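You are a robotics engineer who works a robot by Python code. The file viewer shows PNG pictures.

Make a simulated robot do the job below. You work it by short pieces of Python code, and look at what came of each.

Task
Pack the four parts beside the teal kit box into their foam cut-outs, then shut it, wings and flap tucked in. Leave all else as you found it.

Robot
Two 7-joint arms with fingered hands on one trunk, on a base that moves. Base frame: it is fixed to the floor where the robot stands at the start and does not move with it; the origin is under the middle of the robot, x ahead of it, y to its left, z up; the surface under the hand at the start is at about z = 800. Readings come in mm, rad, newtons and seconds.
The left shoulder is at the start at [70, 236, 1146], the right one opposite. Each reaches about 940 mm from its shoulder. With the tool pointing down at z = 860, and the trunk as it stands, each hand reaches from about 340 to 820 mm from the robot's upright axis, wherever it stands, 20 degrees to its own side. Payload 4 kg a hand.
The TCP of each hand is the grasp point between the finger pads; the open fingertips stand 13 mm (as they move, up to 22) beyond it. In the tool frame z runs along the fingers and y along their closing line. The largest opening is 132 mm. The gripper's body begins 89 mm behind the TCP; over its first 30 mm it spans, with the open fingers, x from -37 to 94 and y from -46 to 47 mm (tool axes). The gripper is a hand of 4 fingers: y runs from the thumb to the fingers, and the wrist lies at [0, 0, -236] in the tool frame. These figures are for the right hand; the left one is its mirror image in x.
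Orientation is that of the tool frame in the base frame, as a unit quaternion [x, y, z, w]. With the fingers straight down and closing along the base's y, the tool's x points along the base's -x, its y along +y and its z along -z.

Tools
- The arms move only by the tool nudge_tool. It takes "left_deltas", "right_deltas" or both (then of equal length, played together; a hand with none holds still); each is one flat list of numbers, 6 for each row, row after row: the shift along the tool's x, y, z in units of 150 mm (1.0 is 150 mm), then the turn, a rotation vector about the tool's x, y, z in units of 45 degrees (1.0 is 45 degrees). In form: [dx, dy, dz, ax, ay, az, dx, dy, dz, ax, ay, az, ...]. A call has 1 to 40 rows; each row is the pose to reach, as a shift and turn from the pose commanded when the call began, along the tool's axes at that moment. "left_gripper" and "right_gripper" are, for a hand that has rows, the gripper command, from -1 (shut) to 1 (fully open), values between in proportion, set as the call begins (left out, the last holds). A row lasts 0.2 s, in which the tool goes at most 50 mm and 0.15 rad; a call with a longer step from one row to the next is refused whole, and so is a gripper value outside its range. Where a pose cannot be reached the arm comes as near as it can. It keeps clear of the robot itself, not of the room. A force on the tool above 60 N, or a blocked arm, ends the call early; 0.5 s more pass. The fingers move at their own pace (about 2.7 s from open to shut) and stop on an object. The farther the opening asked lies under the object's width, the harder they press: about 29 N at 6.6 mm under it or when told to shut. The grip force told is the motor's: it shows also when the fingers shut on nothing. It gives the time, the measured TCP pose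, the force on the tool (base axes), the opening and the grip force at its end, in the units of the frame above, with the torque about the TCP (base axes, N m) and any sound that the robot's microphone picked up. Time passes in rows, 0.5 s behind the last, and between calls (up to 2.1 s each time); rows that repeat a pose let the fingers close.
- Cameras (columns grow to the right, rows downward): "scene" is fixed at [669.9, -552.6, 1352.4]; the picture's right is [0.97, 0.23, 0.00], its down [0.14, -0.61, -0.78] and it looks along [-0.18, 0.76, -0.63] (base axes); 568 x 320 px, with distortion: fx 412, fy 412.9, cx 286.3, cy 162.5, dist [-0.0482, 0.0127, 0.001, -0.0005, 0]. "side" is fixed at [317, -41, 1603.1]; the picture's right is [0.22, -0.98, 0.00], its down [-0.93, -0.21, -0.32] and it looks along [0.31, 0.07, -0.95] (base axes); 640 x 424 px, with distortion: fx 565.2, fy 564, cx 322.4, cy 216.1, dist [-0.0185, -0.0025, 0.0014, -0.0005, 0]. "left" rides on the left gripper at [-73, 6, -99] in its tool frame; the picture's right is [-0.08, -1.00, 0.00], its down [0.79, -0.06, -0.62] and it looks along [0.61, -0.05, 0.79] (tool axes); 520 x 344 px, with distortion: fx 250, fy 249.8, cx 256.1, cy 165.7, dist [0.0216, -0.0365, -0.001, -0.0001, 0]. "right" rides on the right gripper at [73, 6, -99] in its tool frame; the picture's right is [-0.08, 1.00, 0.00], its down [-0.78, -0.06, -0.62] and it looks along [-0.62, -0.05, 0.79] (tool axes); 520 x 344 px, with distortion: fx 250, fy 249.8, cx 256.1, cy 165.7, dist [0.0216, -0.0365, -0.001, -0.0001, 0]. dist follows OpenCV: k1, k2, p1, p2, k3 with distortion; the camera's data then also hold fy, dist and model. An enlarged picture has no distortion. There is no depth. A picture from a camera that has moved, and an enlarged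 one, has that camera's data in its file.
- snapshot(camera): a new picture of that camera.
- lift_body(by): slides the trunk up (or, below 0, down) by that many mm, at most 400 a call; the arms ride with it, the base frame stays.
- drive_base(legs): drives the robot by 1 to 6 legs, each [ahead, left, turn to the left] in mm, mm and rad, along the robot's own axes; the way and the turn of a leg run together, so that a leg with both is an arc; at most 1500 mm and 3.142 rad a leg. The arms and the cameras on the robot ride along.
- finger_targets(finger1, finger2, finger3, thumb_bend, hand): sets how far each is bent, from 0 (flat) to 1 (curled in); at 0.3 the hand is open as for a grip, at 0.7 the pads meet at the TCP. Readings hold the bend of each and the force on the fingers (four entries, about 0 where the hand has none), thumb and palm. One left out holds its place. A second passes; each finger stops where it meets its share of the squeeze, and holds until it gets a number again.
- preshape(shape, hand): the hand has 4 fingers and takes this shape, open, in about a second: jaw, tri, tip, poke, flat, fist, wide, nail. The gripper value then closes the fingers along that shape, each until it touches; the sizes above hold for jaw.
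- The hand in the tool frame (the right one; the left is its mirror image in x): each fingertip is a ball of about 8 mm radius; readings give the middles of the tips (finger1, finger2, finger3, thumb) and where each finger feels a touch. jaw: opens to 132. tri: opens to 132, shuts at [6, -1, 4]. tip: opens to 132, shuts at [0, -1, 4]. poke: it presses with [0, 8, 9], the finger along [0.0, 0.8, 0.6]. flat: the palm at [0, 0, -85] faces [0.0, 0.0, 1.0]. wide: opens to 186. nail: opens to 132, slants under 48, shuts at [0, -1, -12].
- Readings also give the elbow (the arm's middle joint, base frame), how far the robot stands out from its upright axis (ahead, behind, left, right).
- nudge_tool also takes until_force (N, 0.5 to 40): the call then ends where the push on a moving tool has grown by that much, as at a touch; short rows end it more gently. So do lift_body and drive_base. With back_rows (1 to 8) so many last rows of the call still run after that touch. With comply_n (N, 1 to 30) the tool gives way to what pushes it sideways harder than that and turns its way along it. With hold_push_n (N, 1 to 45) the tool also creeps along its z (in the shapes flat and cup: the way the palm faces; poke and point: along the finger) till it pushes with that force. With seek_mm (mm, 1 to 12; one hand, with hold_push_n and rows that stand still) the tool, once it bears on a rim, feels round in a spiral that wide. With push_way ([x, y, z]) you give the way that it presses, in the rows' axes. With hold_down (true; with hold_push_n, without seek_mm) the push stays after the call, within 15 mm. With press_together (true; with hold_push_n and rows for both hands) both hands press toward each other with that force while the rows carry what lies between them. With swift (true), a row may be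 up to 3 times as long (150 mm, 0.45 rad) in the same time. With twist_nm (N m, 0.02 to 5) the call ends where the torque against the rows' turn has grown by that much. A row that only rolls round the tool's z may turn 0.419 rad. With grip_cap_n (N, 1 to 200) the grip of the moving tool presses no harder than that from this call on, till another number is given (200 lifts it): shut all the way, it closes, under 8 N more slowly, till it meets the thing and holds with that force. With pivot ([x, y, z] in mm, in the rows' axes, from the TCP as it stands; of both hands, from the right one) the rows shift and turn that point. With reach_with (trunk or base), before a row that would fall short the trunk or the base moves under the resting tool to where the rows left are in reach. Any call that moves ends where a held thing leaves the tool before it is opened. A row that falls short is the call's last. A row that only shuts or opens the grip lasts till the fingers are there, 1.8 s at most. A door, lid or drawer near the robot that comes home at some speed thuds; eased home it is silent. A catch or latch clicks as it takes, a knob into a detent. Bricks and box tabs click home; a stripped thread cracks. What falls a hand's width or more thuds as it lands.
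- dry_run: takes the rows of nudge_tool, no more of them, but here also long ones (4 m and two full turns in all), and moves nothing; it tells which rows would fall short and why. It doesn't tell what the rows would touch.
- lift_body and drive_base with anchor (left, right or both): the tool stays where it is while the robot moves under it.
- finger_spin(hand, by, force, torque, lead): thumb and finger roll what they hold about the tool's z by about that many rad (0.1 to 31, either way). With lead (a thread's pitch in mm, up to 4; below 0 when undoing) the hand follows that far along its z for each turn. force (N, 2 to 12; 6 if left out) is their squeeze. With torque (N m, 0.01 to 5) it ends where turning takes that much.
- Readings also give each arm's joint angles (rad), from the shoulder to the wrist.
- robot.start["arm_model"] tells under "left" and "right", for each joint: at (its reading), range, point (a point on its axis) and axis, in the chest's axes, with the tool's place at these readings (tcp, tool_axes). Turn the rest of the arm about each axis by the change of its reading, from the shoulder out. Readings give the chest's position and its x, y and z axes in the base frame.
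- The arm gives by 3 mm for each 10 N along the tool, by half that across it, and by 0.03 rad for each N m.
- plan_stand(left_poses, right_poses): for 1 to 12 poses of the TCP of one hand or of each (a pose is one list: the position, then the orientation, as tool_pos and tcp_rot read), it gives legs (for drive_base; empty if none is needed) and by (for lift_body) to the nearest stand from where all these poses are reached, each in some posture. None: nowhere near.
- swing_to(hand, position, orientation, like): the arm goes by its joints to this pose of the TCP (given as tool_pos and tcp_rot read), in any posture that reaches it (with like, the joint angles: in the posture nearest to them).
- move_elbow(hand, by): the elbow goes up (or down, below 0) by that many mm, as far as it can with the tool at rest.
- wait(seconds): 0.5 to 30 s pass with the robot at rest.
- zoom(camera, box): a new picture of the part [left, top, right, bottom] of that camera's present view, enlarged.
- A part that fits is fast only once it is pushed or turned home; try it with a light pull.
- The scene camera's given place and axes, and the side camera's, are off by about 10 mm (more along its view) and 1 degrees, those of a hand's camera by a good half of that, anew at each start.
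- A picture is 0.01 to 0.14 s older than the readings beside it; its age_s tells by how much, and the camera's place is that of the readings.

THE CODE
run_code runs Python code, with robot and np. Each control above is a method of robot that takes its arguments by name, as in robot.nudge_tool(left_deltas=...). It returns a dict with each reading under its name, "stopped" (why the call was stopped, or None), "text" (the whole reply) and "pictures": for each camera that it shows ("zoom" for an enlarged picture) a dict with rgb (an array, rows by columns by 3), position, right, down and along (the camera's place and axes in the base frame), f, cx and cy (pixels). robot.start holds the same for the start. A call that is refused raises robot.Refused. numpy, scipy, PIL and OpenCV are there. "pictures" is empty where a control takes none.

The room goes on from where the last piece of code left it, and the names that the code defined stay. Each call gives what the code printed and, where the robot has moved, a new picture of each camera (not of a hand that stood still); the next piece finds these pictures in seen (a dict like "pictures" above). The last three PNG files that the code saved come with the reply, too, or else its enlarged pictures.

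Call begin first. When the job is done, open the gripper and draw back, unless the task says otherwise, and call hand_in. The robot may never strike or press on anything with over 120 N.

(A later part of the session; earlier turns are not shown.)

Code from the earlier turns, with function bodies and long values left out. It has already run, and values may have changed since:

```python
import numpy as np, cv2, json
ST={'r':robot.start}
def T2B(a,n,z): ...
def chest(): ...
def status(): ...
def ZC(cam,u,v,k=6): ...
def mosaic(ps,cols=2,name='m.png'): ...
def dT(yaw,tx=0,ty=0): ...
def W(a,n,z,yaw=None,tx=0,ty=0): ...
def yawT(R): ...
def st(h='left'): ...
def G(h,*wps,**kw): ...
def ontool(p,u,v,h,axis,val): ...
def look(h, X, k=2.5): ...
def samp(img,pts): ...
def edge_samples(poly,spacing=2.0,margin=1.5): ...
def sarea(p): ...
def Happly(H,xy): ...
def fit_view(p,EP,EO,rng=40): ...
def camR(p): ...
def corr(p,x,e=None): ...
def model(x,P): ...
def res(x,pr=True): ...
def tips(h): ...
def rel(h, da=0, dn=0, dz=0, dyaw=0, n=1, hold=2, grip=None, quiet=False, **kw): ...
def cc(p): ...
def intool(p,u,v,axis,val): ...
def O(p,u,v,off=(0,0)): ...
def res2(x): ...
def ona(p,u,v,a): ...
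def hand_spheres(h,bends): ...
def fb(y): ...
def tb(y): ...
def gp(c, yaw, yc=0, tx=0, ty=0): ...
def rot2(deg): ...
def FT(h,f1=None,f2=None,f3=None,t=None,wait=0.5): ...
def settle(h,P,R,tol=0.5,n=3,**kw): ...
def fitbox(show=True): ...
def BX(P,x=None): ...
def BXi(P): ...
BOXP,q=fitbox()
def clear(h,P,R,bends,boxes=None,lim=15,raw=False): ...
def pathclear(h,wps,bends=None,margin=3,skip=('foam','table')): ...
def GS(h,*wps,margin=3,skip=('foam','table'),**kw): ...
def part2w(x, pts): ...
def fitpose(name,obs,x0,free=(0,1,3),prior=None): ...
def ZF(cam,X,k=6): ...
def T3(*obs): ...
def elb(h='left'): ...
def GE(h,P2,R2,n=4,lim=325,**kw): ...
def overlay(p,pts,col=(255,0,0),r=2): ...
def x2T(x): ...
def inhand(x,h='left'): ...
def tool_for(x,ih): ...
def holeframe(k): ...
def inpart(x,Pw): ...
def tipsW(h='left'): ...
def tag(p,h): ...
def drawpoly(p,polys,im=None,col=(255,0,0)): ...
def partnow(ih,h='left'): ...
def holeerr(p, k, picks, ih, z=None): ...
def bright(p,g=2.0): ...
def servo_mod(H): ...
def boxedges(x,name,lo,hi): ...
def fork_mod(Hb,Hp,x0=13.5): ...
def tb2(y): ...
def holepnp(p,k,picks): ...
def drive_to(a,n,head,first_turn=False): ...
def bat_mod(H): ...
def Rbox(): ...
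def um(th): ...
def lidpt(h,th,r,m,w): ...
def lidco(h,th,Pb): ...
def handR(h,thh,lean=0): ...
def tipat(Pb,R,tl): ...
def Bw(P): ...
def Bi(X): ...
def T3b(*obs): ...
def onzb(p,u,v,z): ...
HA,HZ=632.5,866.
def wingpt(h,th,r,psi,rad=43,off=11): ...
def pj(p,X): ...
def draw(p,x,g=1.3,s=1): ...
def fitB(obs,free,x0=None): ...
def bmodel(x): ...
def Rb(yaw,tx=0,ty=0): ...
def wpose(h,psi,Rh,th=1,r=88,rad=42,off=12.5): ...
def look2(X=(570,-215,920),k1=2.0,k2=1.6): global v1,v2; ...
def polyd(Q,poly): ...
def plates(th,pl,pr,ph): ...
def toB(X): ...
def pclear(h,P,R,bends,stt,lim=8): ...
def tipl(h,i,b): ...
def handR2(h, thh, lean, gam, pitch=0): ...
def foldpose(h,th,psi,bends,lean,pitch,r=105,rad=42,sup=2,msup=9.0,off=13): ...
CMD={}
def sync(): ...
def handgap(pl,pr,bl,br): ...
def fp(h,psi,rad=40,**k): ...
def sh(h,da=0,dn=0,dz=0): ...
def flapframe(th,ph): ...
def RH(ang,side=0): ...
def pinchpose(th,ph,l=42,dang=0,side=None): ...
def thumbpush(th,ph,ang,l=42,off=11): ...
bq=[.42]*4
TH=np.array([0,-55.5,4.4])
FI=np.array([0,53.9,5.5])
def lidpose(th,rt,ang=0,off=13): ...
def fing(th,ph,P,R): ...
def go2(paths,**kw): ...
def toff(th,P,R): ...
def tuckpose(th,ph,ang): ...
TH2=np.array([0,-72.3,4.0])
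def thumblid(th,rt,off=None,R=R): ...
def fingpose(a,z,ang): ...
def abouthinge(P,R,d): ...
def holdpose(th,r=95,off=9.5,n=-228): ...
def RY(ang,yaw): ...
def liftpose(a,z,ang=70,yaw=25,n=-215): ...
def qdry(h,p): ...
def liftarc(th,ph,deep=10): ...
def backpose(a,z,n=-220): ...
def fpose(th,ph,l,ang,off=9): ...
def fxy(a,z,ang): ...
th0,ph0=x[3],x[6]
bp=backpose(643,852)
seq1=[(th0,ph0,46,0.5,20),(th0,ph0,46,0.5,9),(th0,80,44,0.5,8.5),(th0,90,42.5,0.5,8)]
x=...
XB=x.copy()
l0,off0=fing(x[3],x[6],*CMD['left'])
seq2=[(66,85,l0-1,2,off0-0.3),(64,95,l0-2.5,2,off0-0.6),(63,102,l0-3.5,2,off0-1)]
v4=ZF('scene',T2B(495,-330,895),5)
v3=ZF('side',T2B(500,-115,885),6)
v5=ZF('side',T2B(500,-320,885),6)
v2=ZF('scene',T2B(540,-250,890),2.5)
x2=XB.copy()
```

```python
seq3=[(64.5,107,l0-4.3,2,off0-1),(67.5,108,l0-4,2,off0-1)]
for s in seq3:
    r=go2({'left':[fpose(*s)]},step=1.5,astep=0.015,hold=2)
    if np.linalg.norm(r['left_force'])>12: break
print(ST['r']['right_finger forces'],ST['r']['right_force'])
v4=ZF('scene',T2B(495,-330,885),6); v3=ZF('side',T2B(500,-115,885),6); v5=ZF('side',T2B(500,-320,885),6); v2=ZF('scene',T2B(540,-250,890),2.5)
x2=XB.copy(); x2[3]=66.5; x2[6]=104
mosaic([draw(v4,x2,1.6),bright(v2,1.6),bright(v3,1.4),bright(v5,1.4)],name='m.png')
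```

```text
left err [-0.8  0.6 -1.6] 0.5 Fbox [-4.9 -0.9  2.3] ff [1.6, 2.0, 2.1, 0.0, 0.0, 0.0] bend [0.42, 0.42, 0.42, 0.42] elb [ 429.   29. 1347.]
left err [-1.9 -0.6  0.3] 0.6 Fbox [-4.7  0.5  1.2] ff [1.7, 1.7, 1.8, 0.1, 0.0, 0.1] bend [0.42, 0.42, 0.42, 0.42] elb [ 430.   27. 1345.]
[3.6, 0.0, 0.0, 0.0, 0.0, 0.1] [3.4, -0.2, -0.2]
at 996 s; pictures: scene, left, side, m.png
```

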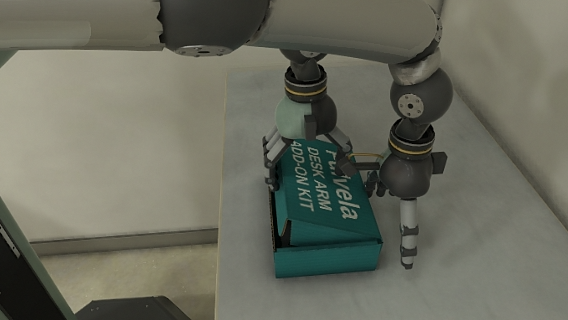

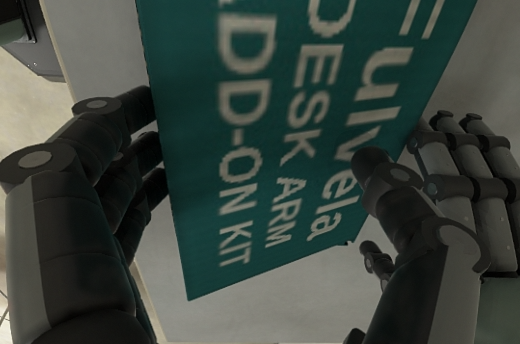

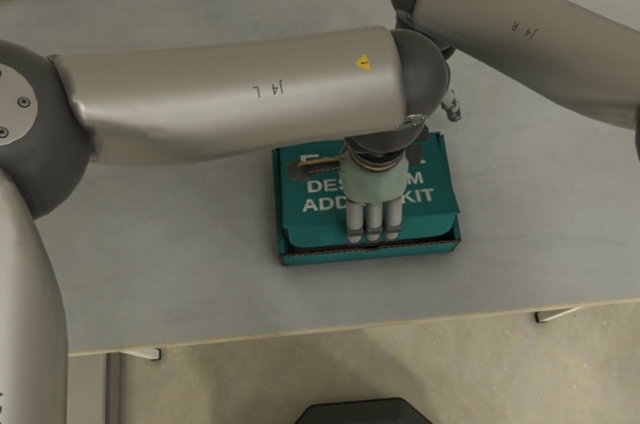

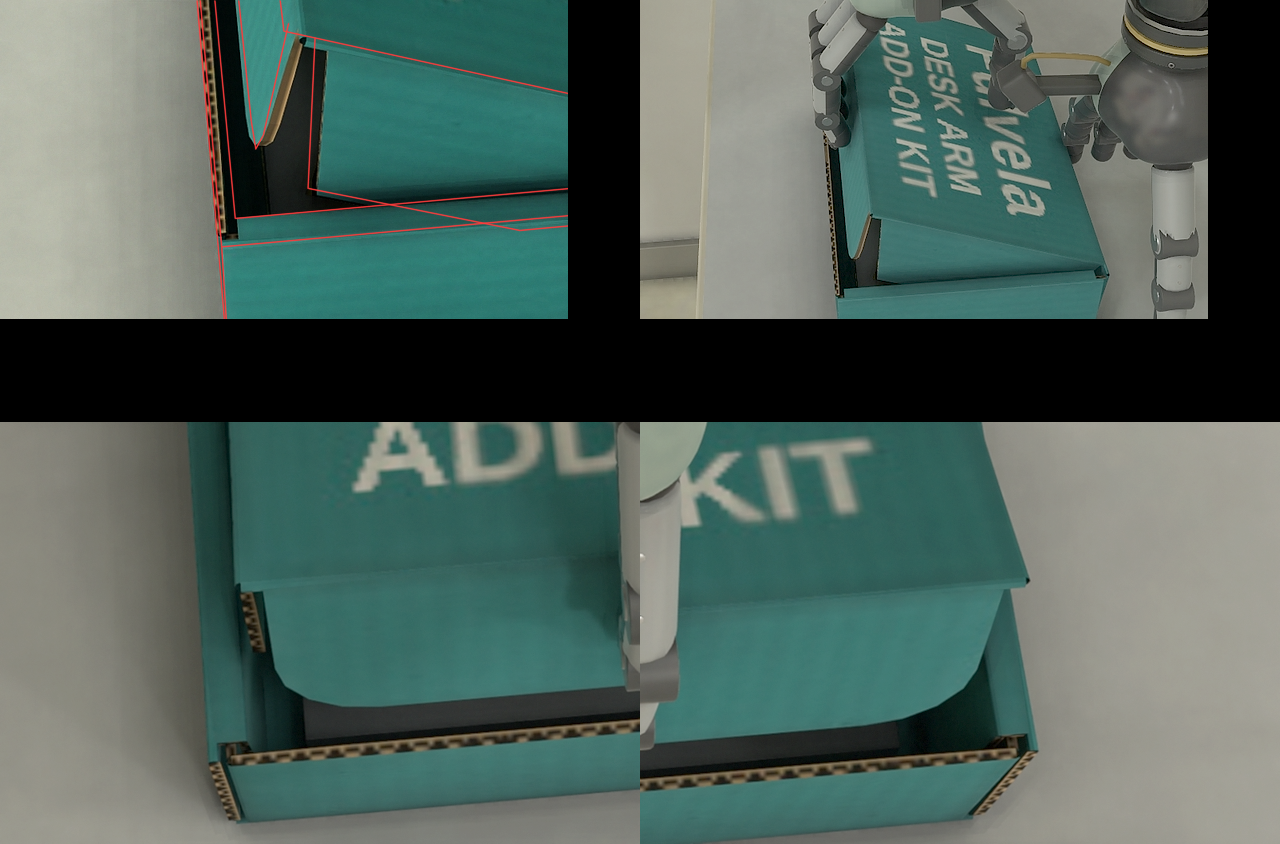

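```python
seq4=[(70.5,107,l0-4,2,off0-1),(73,105,l0-3.5,2,off0-1),(75.5,102,l0-3,2,off0-1)]
for s in seq4:
    p_=fpose(*s); print(np.round(s,1),np.round(toff(s[0],*p_),1),toB(p_[0]+p_[1].apply(FI)).round(1))
    r=go2({'left':[p_]},step=1.5,astep=0.015,hold=2)
    if np.linalg.norm(r['left_force'])>12: break
v4=ZF('scene',T2B(495,-330,885),6); v3=ZF('side',T2B(500,-115,885),6); v5=ZF('side',T2B(500,-320,885),6); v2=ZF('scene',T2B(540,-250,890),2.5)
x2=XB.copy(); x2[3]=75; x2[6]=99
mosaic([draw(v4,x2,1.6),bright(v2,1.6),bright(v3,1.4),bright(v5,1.4)],name='m.png')
```

```text
[ 70.5 107.   23.7   2.    6. ] [50.4 16.7] [[ 481.6 -217.   894.6]]
left err [-1.5 -0.2 -3.8] 0.5 Fbox [-4.6 -0.7  1.6] ff [1.6, 1.3, 1.9, 0.1, 0.0, 0.1] bend [0.42, 0.42, 0.42, 0.42] elb [ 431.   26. 1338.]
[ 73.  105.   24.2   2.    6. ] [49.4 11.7] [[ 479.6 -217.   887.7]]
left err [-0.1 -1.1 -1.3] 0.5 Fbox [-3.7  0.7  0.8] ff [1.3, 1.4, 1.4, 0.0, 0.0, 0.0] bend [0.42, 0.42, 0.42, 0.42] elb [ 431.   22. 1333.]
[ 75.5 102.   24.7   2.    6. ] [49.1  6.7] [[ 477.6 -217.   880.9]]
left err [ 0.3  0.3 -1.7] 0.5 Fbox [-4.8  0.5  2.3] ff [1.4, 1.7, 1.7, 0.1, 2.6, 0.0] bend [0.42, 0.42, 0.42, 0.42] elb [ 430.   28. 1332.]
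at 1001 s; pictures: scene, left, side, m.png
```

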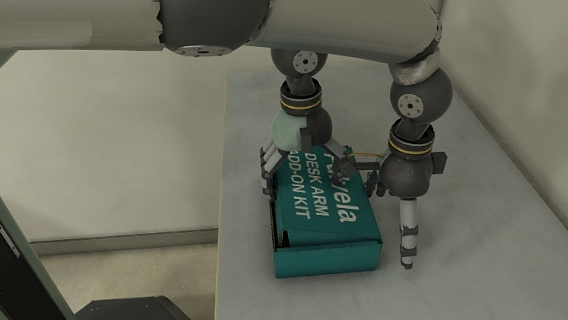

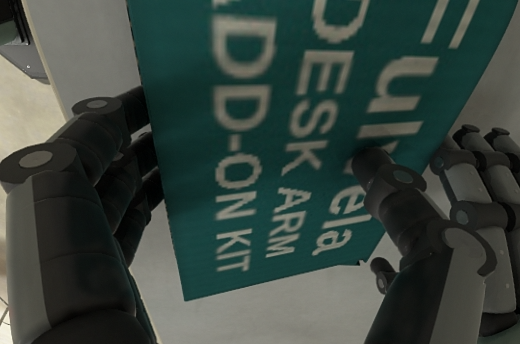

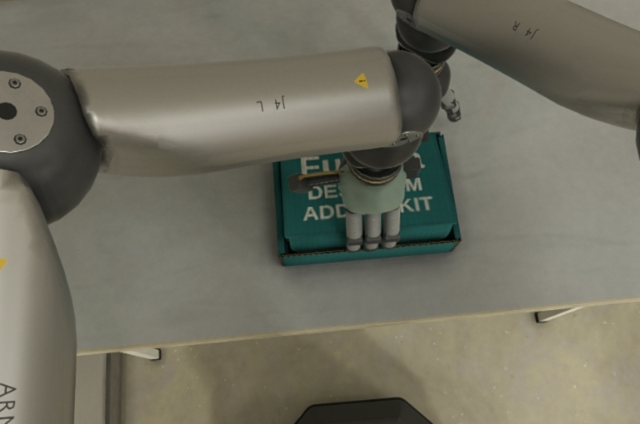

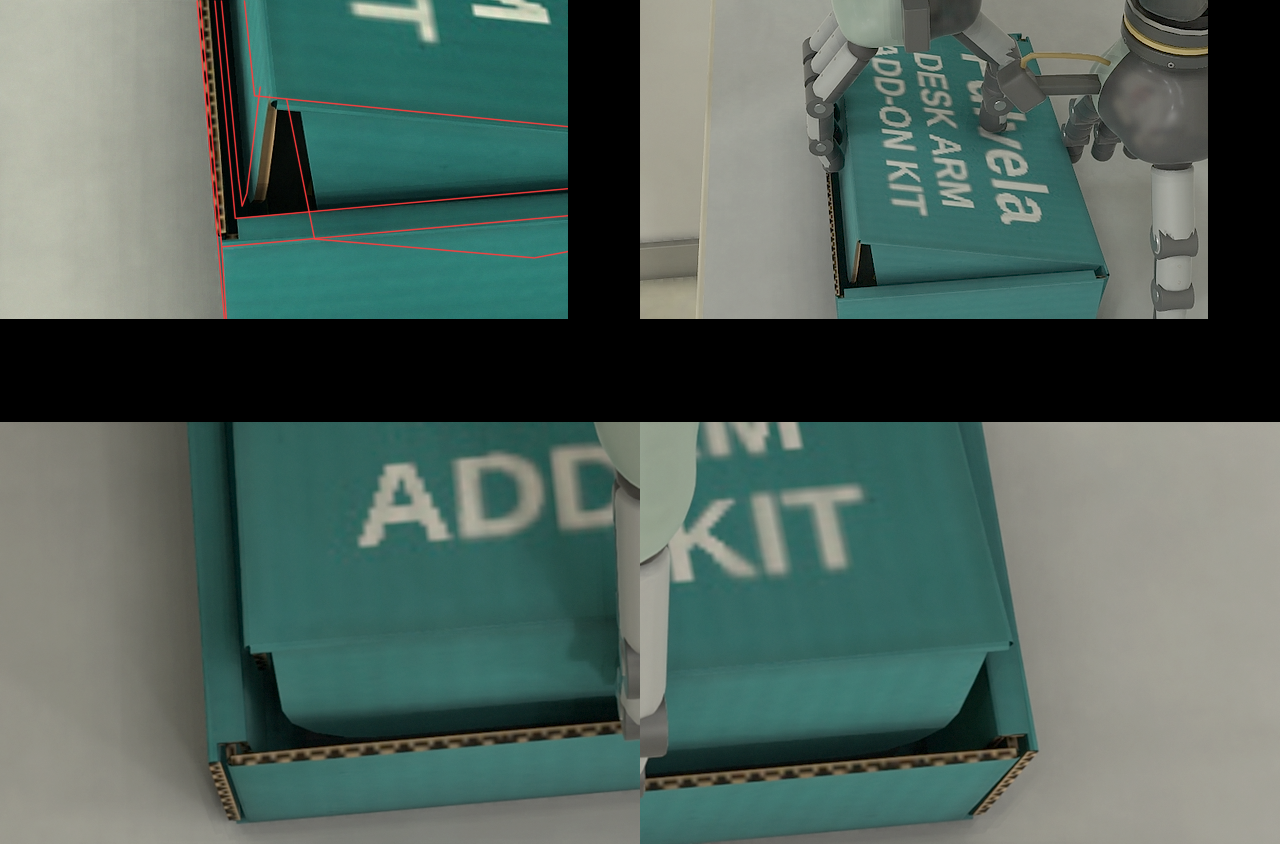

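```python
P,R=CMD['left']; Tt=P+R.apply(TH)
go2({'left':[(Tt-R.apply(TH2),R)]},step=4.5,hold=4,grips={'left':0.9})
def thumblid(th,rt,off=5.3,R=R):
    u,mm=um(th); return (Bw(np.array([HA,-217,HZ])+rt*u-(1+off)*mm)-R.apply(TH2),R)
for th in (79,83,87,90,93,96,98):
    r=go2({'left':[thumblid(th,50)]},step=1.5,hold=2)
    if r['left_finger forces'][4]>13: break
print(th)
v4=ZF('scene',T2B(495,-330,875),6); v3=ZF('side',T2B(500,-115,875),6); v5=ZF('side',T2B(500,-320,875),6); v2=ZF('scene',T2B(540,-250,890),2.5)
mosaic([bright(v4,1.6),bright(v2,1.6),bright(v3,1.4),bright(v5,1.4)],name='m.png')
```

```text
left err [-0.2  1.1 -1. ] 0.2 Fbox [0.8 0.1 1.7] ff [0.0, 0.0, 0.1, 0.0, 1.3, 0.1] bend [0.32, 0.32, 0.32, 0.32] elb [ 430.   32. 1327.]
left err [ 0.6  0.6 -0.7] 0.4 Fbox [1.2 0.8 1.6] ff [0.1, 0.0, 0.1, 0.1, 1.9, 0.1] bend [0.32, 0.32, 0.32, 0.32] elb [ 431.   30. 1331.]
left err [ 0.1 -0.7  0.4] 0.4 Fbox [1.5 0.2 2.8] ff [0.0, 0.1, 0.2, 0.1, 2.9, 0.1] bend [0.32, 0.32, 0.32, 0.32] elb [ 429.   32. 1326.]
left err [ 1.  -0.2 -0.2] 0.4 Fbox [1.2 0.2 3.3] ff [0.1, 0.0, 0.0, 0.0, 3.1, 0.0] bend [0.32, 0.32, 0.32, 0.32] elb [ 430.   31. 1325.]
left err [-0.4 -0.9 -0.8] 0.5 Fbox [ 2.  -0.2  2.2] ff [0.0, 0.1, 0.1, 0.0, 2.2, 0.0] bend [0.32, 0.32, 0.32, 0.32] elb [ 432.   28. 1322.]
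left err [ 0.1 -0.3  0.5] 0.8 Fbox [-1.6 -0.1  5.2] ff [0.0, 0.0, 0.0, 0.0, 5.9, 0.0] bend [0.32, 0.32, 0.32, 0.33] elb [ 434.   29. 1323.]
left err [0.5 0.5 3.9] 1.4 Fbox [-2.4  0.4 10.9] ff [0.0, 0.0, 0.1, 0.1, 10.8, 0.0] bend [0.32, 0.32, 0.32, 0.32] elb [ 434.   29. 1323.]
left err [ 0.6 -0.3  3.8] 1.6 Fbox [-3.6  1.9 12.9] ff [0.0, 0.1, 0.0, 0.0, 12.5, 0.1] bend [0.32, 0.32, 0.32, 0.33] elb [ 431.   26. 1322.]
98
at 1011 s; pictures: scene, left, side, m.png
```

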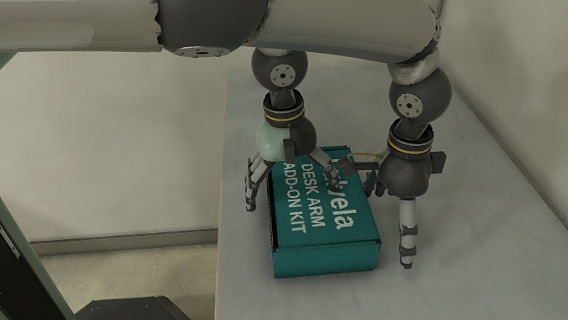

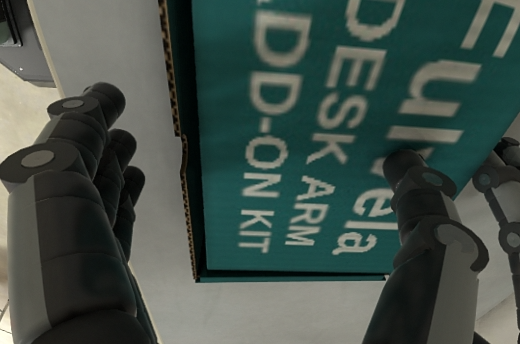

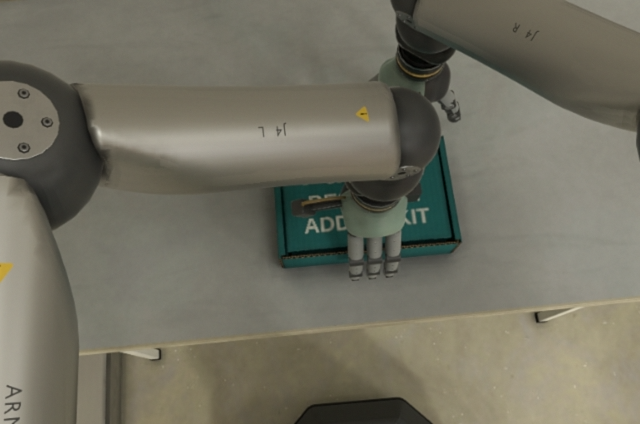

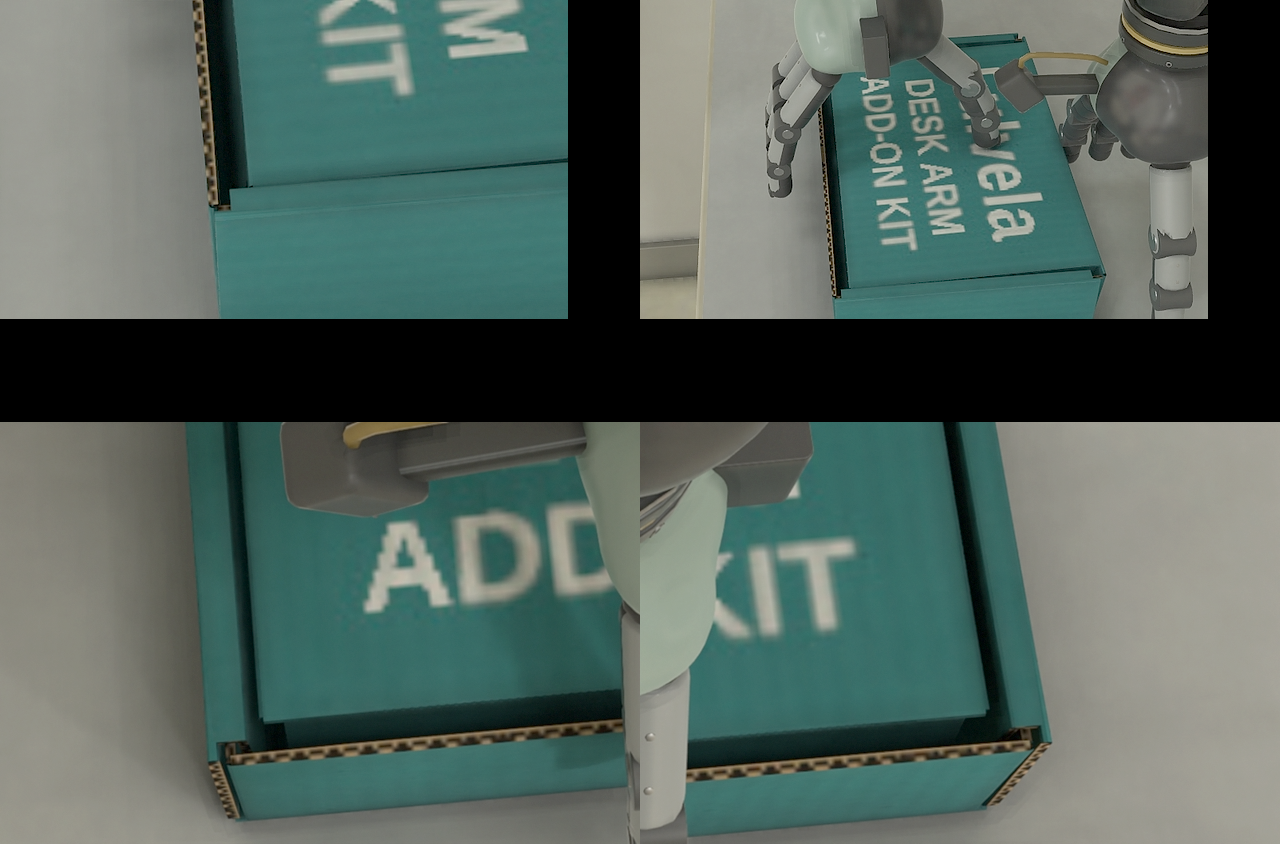

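```python
for th in (92,87,83,78):
    r=go2({'left':[thumblid(th,50)]},step=1.5,hold=2)
go2({'left':[sh('left',0,0,30),sh('left',-20,60,120)]},step=15,hold=0)
go2({'right':[sh('right',15,0,0),sh('right',15,-10,60),sh('right',-40,-160,190)]},step=15,hold=2)
v4=ZF('scene',T2B(495,-330,865),6); v3=ZF('side',T2B(550,-217,865),2.6); v5=ZF('scene',T2B(625,-335,845),6); v2=ZF('scene',T2B(550,-250,860),2.8)
mosaic([bright(v4,1.6),bright(v5,1.6),bright(v3,1.4),bright(v2,1.4)],name='m.png')
```

```text
left err [ 1.4 -0.4  0.7] 0.8 Fbox [-0.1  0.9  6.1] ff [0.0, 0.1, 0.1, 0.1, 6.8, 0.0] bend [0.32, 0.32, 0.32, 0.32] elb [ 431.   29. 1323.]
left err [-0.5  1.3 -0.2] 0.3 Fbox [-0.2  0.4 -1.1] ff [0.0, 0.0, 0.0, 0.0, 0.1, 0.1] bend [0.32, 0.32, 0.32, 0.32] elb [ 430.   29. 1322.]
left err [-0.1 -0.6 -2.4] 0.1 Fbox [-0.6  0.3  0.3] ff [0.1, 0.0, 0.0, 0.1, 0.0, 0.0] bend [0.32, 0.32, 0.32, 0.33] elb [ 431.   30. 1326.]
left err [ 0.2  0.8 -2.2] 0.1 Fbox [-1.4 -0.3 -0.5] ff [0.1, 0.0, 0.0, 0.0, 0.0, 0.0] bend [0.32, 0.32, 0.32, 0.33] elb [ 432.   29. 1328.]
left err [ 0.7  0.6 -0.9] 0.1 Fbox [-0.8 -0.3  0.1] ff [0.1, 0.0, 0.0, 0.0, 0.0, 0.1] bend [0.32, 0.32, 0.32, 0.33] elb [ 405.  109. 1409.]
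right err [-0.3  1.8 -1.1] 0.1 Fbox [-0.  -0.4 -0.8] ff [0.0, 0.0, 0.0, 0.1, 0.0, 0.0] bend [0.3, 0.3, 0.3, 0.29] elb [ 376. -588. 1410.]
at 1024 s; pictures: scene, right, left, side, m.png
```

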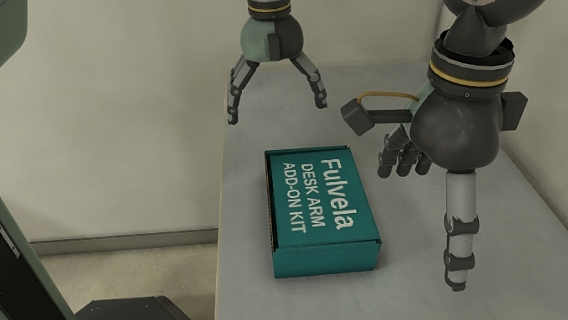

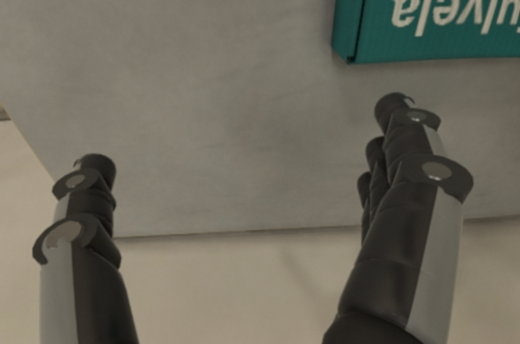

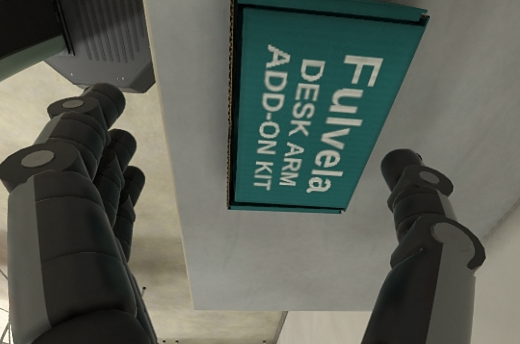

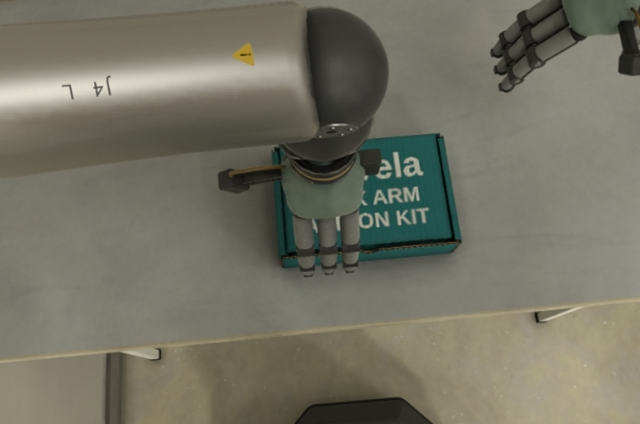

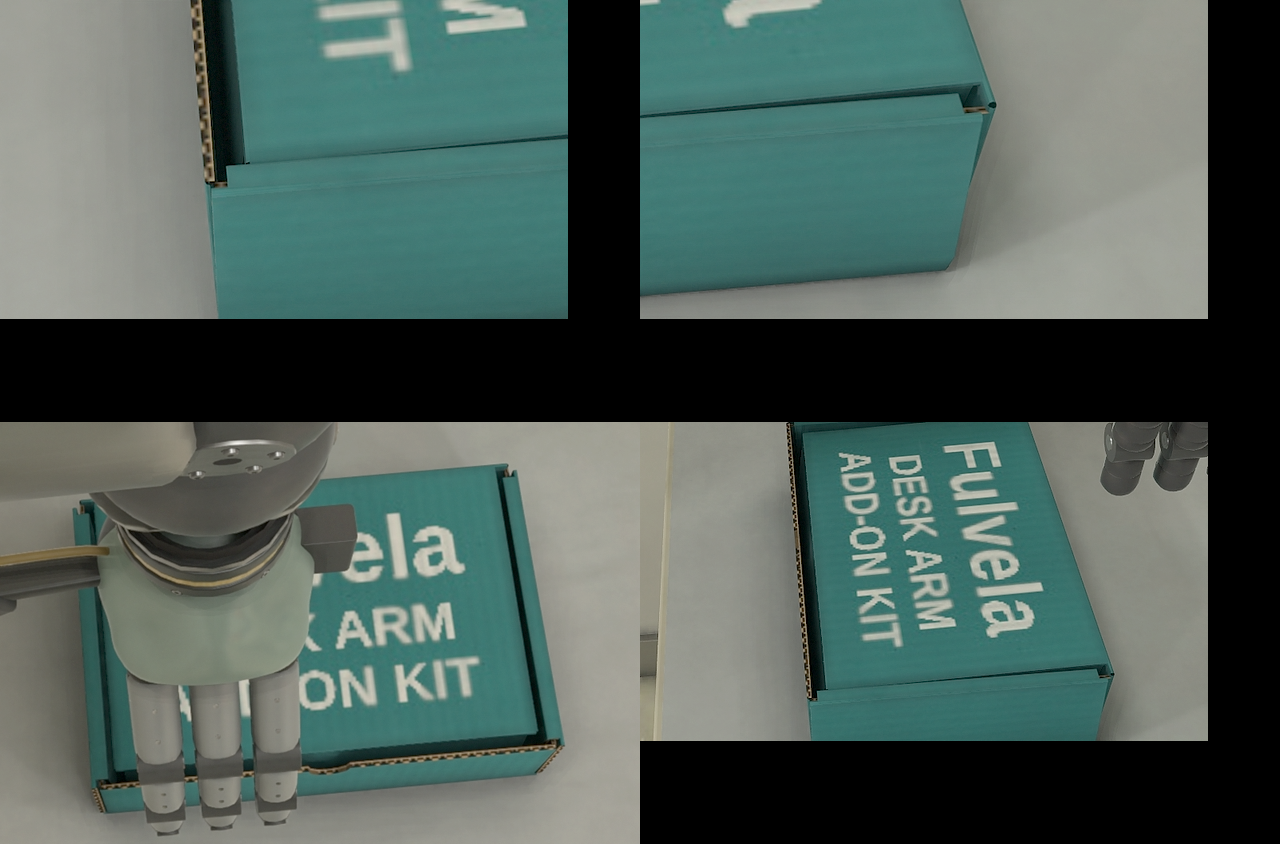

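```python
go2({'left':[sh('left',-60,150,20)]},step=25,hold=2)
s1=ZF('side',T2B(490,-325,865),6); s2=ZF('side',T2B(630,-325,865),6); c1=ZF('scene',T2B(495,-335,850),6); c2=ZF('scene',T2B(625,-335,845),6)
mosaic([bright(s1,1.5),bright(s2,1.5),bright(c1,1.6),bright(c2,1.6)],name='m.png')
```

```text
left err [3.  0.6 1. ] 0.1 Fbox [-0.2  0.2  0.4] ff [0.0, 0.1, 0.0, 0.1, 0.0, 0.0] bend [0.32, 0.32, 0.32, 0.33] elb [ 325.  254. 1414.]
at 1026 s; pictures: scene, left, side, m.png
```

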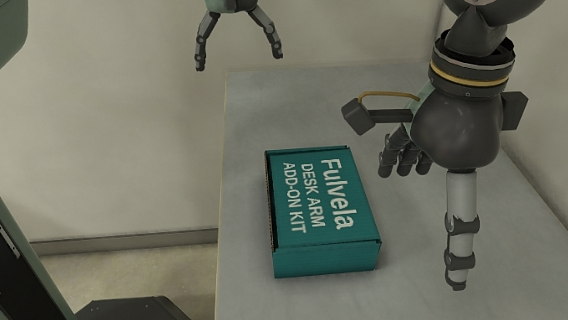

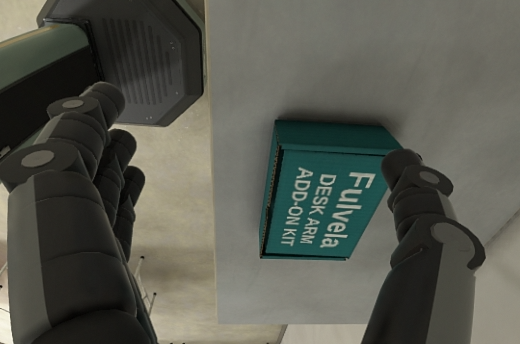

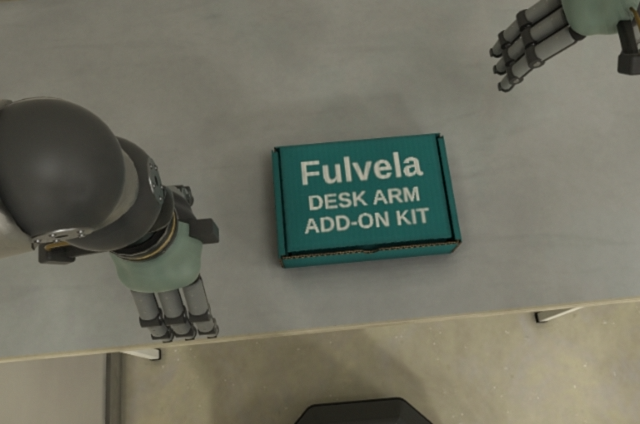

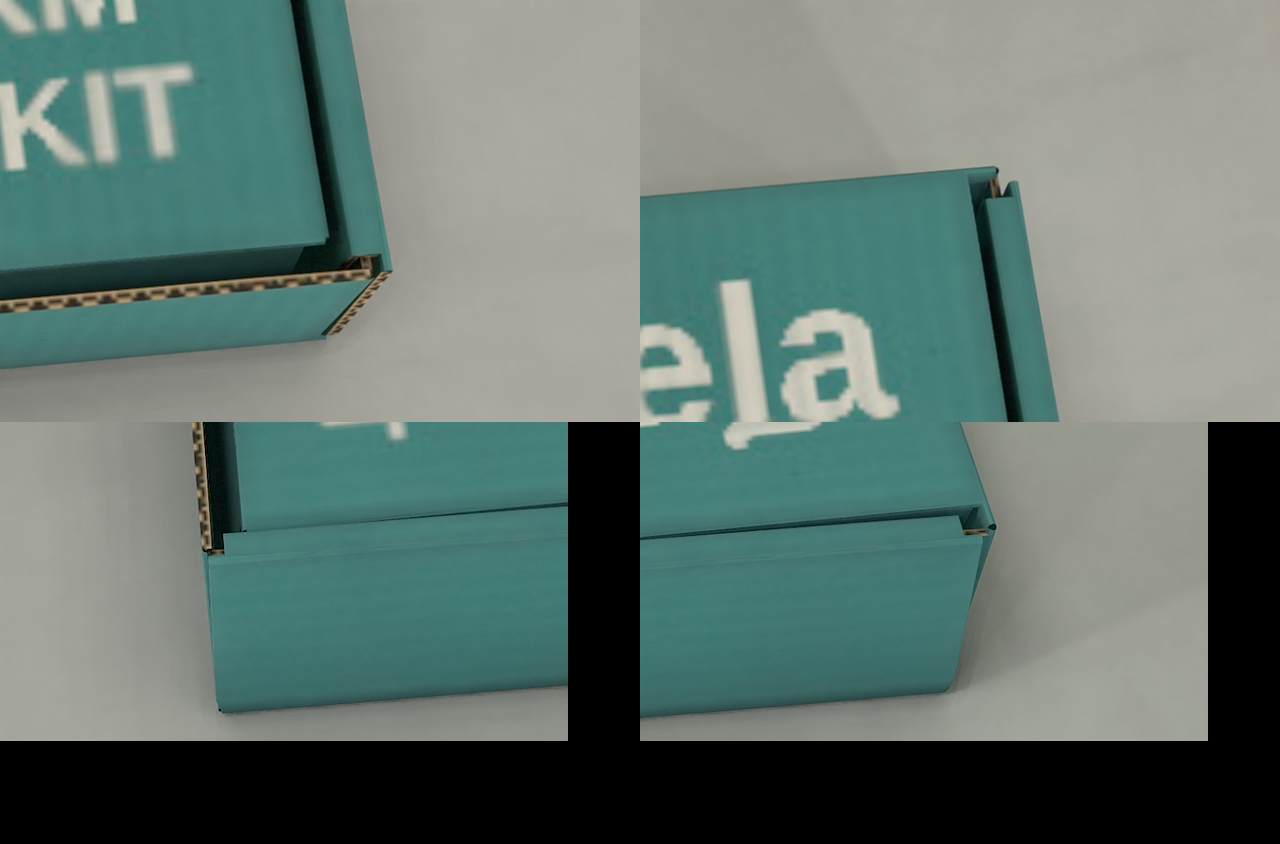

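```python
x=fitB([(s1,'FRt',(392,271)),(s1,'FRb',(328,338)),(c1,'FRt',(209,135)),(c1,'FRb',(221,290)),(s2,'BRt',(378,182)),(c2,'BRb',(309,270))],[0,1],np.r_[XB[:3],90,91,93,85]); XB=x.copy(); BOXP[:]=x[:3]
for nm,a_,b_ in [('lid front corner',(s1,328,238),(c1,243,107)),('front wall top end',(s1,371,273),(c1,206,128)),('side wall front',(s1,392,271),(c1,209,135)),('side inner front',(s1,353,255),(c1,224,111)),('back wall top corner',(s2,356,169),(c2,353,104)),('side wall back inner',(s2,346,198),(c2,319,95)),('side wall back outer',(s2,378,182),(c2,342,116))]:
    print(nm,T3b(a_,b_))
```

```text
x [ 2.8  4.1  0.3 90.  91.  93.  85. ] res [-2.2 -6.1 -0.7 -2.5 -2.1  5.9 -3.8  6.4 -7.6  4.6  0.3  0.7]
lid front corner (array([ 481.755, -330.679,  861.644]), '0.61 0.61')
front wall top end (array([ 471.926, -338.317,  864.13 ]), '0.65 0.65')
side wall front (array([ 471.942, -342.473,  866.261]), '1.22 1.22')
side inner front (array([ 476.499, -334.586,  865.391]), '0.91 0.91')
back wall top corner (array([ 637.289, -340.161,  865.636]), '0. 0.')
side wall back inner (array([ 629.578, -336.353,  865.671]), '0.09 0.09')
side wall back outer (array([ 632.889, -344.65 ,  866.791]), '0.19 0.19')
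at 1026 s; pictures: none, as the robot has not moved
```

```python
FI2=np.array([0,71.3,4.8])
def fxy2(a,z,ang=12): R=RH(ang,0); return (Bw([a,-217,z])-R.apply(FI2),R)
Rbk=handR('right',0,0)
print(handgap(fxy2(465,856),backpose(639,856),[.32]*4,[.3]*4),pclear('left',*fxy2(455,856),[.32]*4,(91,91,93,85),10))
sync()
go2({'left':[fxy2(450,940),fxy2(452,856)]},step=18,hold=1)
go2({'right':[backpose(662,950,-260),backpose(657,856)]},step=18,hold=1)
go2({'left':[fxy2(461,856)],'right':[backpose(648,856)]},step=2,hold=2)
for la,ra in ((463,644),(465,640),(466,637)):
    r=go2({'left':[fxy2(la,856)],'right':[backpose(ra,856)]},step=1,hold=2)
    if max(np.linalg.norm(r['left_force']),np.linalg.norm(r['right_force']))>7: break
s1=ZF('side',T2B(490,-325,865),6); c1=ZF('scene',T2B(495,-335,850),6); c2=ZF('scene',T2B(625,-335,845),6); c3=ZF('scene',T2B(550,-250,860),2.5)
mosaic([bright(s1,1.5),bright(c3,1.5),bright(c1,1.6),bright(c2,1.6)],name='m.png')
```

```text
14.5 {'lid/thtip': 8.3, 'front/f1tip': 8.0, 'front/f2tip': 8.0, 'front/f3tip': 8.0}
left err [-1.2 -0.9 -2. ] 0.4 Fbox [-0.2 -0.9  0.4] ff [0.0, 0.0, 0.0, 0.1, 0.0, 0.1] bend [0.32, 0.32, 0.32, 0.33] elb [ 434.   32. 1323.]
right err [ 1.9 -2.3  1.1] 0.3 Fbox [ 0.2 -0.2 -0.4] ff [0.0, 0.0, 0.0, 0.1, 0.0, 0.0] bend [0.3, 0.3, 0.3, 0.29] elb [ 424. -402. 1270.]
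left err [-2.7 -0.3 -2.4] 0.4 Fbox [0.4 0.5 0.5] ff [0.0, 0.0, 0.0, 0.1, 0.0, 0.1] bend [0.32, 0.32, 0.32, 0.33] elb [ 431.   31. 1324.]
right err [ 1.5 -1.9 -1.3] 0.3 Fbox [-0.8 -0.1  0.9] ff [0.1, 0.1, 0.0, 0.1, 0.0, 0.1] bend [0.3, 0.3, 0.3, 0.29] elb [ 426. -417. 1278.]
left err [-3.  -0.7 -2.8] 0.4 Fbox [-0.  -0.1  0.1] ff [0.0, 0.0, 0.0, 0.0, 0.0, 0.0] bend [0.32, 0.32, 0.32, 0.33] elb [ 432.   27. 1323.]
right err [ 2.2 -2.8 -1.4] 0.1 Fbox [ 1.4 -0.8  0. ] ff [1.4, 0.0, 0.0, 0.1, 0.0, 0.0] bend [0.3, 0.3, 0.3, 0.29] elb [ 425. -419. 1280.]
left err [-4.  1. -2.] 0.5 Fbox [-4.   0.6 -0.4] ff [1.1, 1.1, 1.7, 0.1, 0.0, 0.0] bend [0.32, 0.31, 0.31, 0.32] elb [ 432.   29. 1323.]
right err [ 1.8 -2.8 -0.5] 0.6 Fbox [ 3.5 -0.9 -1.2] ff [2.9, 0.0, 0.0, 0.1, 0.0, 0.0] bend [0.3, 0.3, 0.3, 0.29] elb [ 427. -426. 1282.]
left err [-4.9  1.5 -1.6] 0.5 Fbox [-5.5 -0.5 -1.2] ff [1.4, 1.9, 1.9, 0.2, 0.0, 0.0] bend [0.32, 0.32, 0.32, 0.33] elb [ 431.   29. 1321.]
right err [ 2.6 -3.1  0.8] 0.8 Fbox [ 4.5 -0.3  0.4] ff [4.8, 0.0, 0.0, 0.1, 0.1, 0.0] bend [0.3, 0.3, 0.3, 0.29] elb [ 427. -430. 1285.]
at 1042 s; pictures: scene, right, left, side, m.png
```

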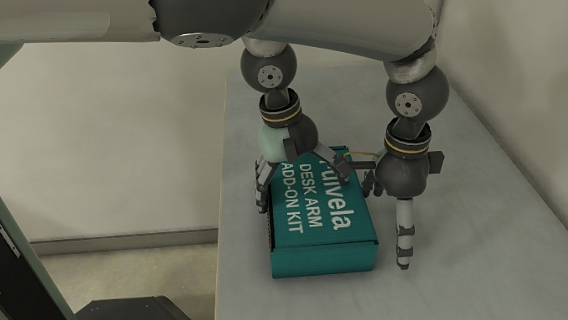

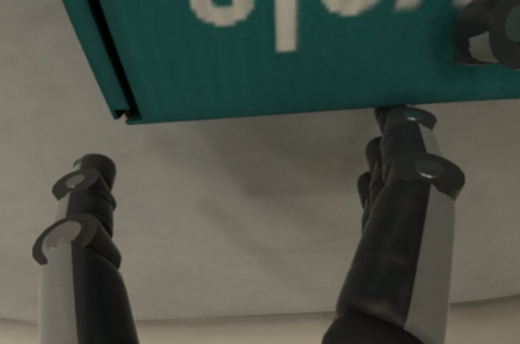

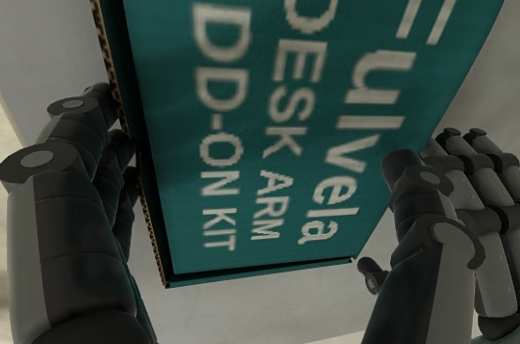

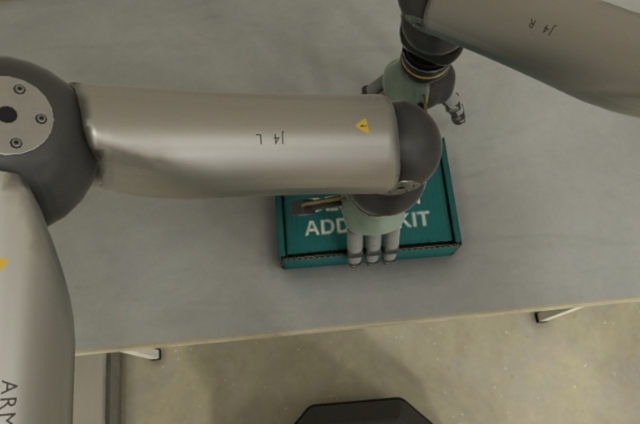

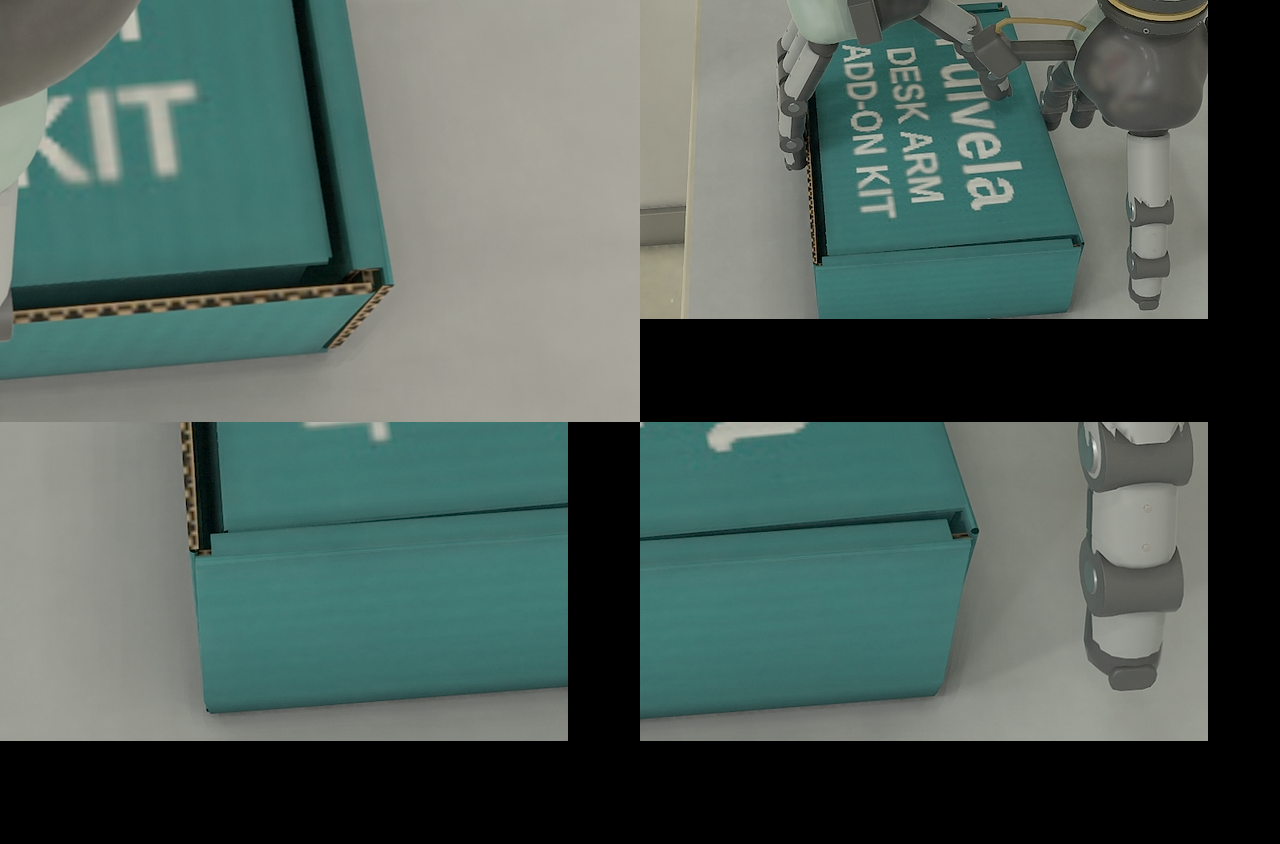

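```python
for la,ra in ((468,635.5),(470,634),(471.5,632.5),(473,631)):
    r=go2({'left':[fxy2(la,856)],'right':[backpose(ra,856)]},step=1,hold=2)
    if max(r['right_finger forces'][0],sum(r['left_finger forces'][:3]))>9.5: break
a1=ZF('scene',T2B(495,-335,850),6); a2=ZF('scene',T2B(625,-335,845),6)
go2({'left':[fxy2(464,856),fxy2(452,856)],'right':[backpose(642,856),backpose(656,856)]},step=2,hold=2)
c1=ZF('scene',T2B(495,-335,850),6); c2=ZF('scene',T2B(625,-335,845),6)
mosaic([bright(a1,1.6),bright(a2,1.6),bright(c1,1.6),bright(c2,1.6)],name='m.png')
```

```text
left err [-4.5 -0.3 -2.3] 0.6 Fbox [-6.4 -0.1 -1.9] ff [1.5, 2.1, 2.6, 0.0, 0.0, 0.0] bend [0.32, 0.32, 0.32, 0.33] elb [ 431.   29. 1321.]
right err [ 2.3 -3.3  1. ] 0.8 Fbox [ 5.4 -0.2 -0.7] ff [5.7, 0.0, 0.0, 0.0, 0.0, 0.0] bend [0.3, 0.3, 0.3, 0.29] elb [ 427. -432. 1282.]
left err [-3.8  0.1 -2.3] 0.6 Fbox [-6.5  0.6 -0.2] ff [1.4, 2.4, 3.0, 0.0, 0.0, 0.1] bend [0.32, 0.32, 0.32, 0.33] elb [ 431.   29. 1321.]
right err [ 3.4 -3.   1.2] 0.9 Fbox [ 7.1 -0.9 -0.4] ff [6.7, 0.0, 0.1, 0.0, 0.1, 0.1] bend [0.3, 0.3, 0.3, 0.29] elb [ 427. -432. 1285.]
left err [-5.3  0.2 -2.8] 0.6 Fbox [-8.3  1.6 -0.8] ff [1.9, 2.7, 3.7, 0.0, 0.1, 0.1] bend [0.32, 0.32, 0.32, 0.33] elb [ 430.   29. 1323.]
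right err [ 4.6 -2.6  1.2] 1.2 Fbox [ 8.4  0.1 -0.8] ff [8.4, 0.0, 0.1, 0.0, 0.0, 0.0] bend [0.3, 0.3, 0.3, 0.29] elb [ 427. -433. 1284.]
left err [-7.4  0.7 -3.7] 0.9 Fbox [-9.9  0.6  1.2] ff [2.1, 3.7, 4.3, 0.0, 0.1, 0.0] bend [0.32, 0.32, 0.32, 0.33] elb [ 432.   28. 1323.]
right err [ 4.6 -3.9  0.6] 1.6 Fbox [10.8 -0.4 -0.4] ff [10.2, 0.0, 0.0, 0.0, 0.1, 0.0] bend [0.3, 0.3, 0.3, 0.29] elb [ 426. -435. 1283.]
left err [-2.8  0.8 -0.9] 0.5 Fbox [ 0.3 -0.5 -0.2] ff [0.0, 0.0, 0.1, 0.1, 0.0, 0.1] bend [0.32, 0.32, 0.32, 0.33] elb [ 432.   32. 1324.]
right err [ 1.1 -2.8 -0.2] 0.1 Fbox [ 0.6  0.1 -0.1] ff [0.0, 0.1, 0.0, 0.0, 0.0, 0.0] bend [0.3, 0.3, 0.3, 0.29] elb [ 426. -401. 1272.]
at 1049 s; pictures: scene, right, left, side, m.png
```

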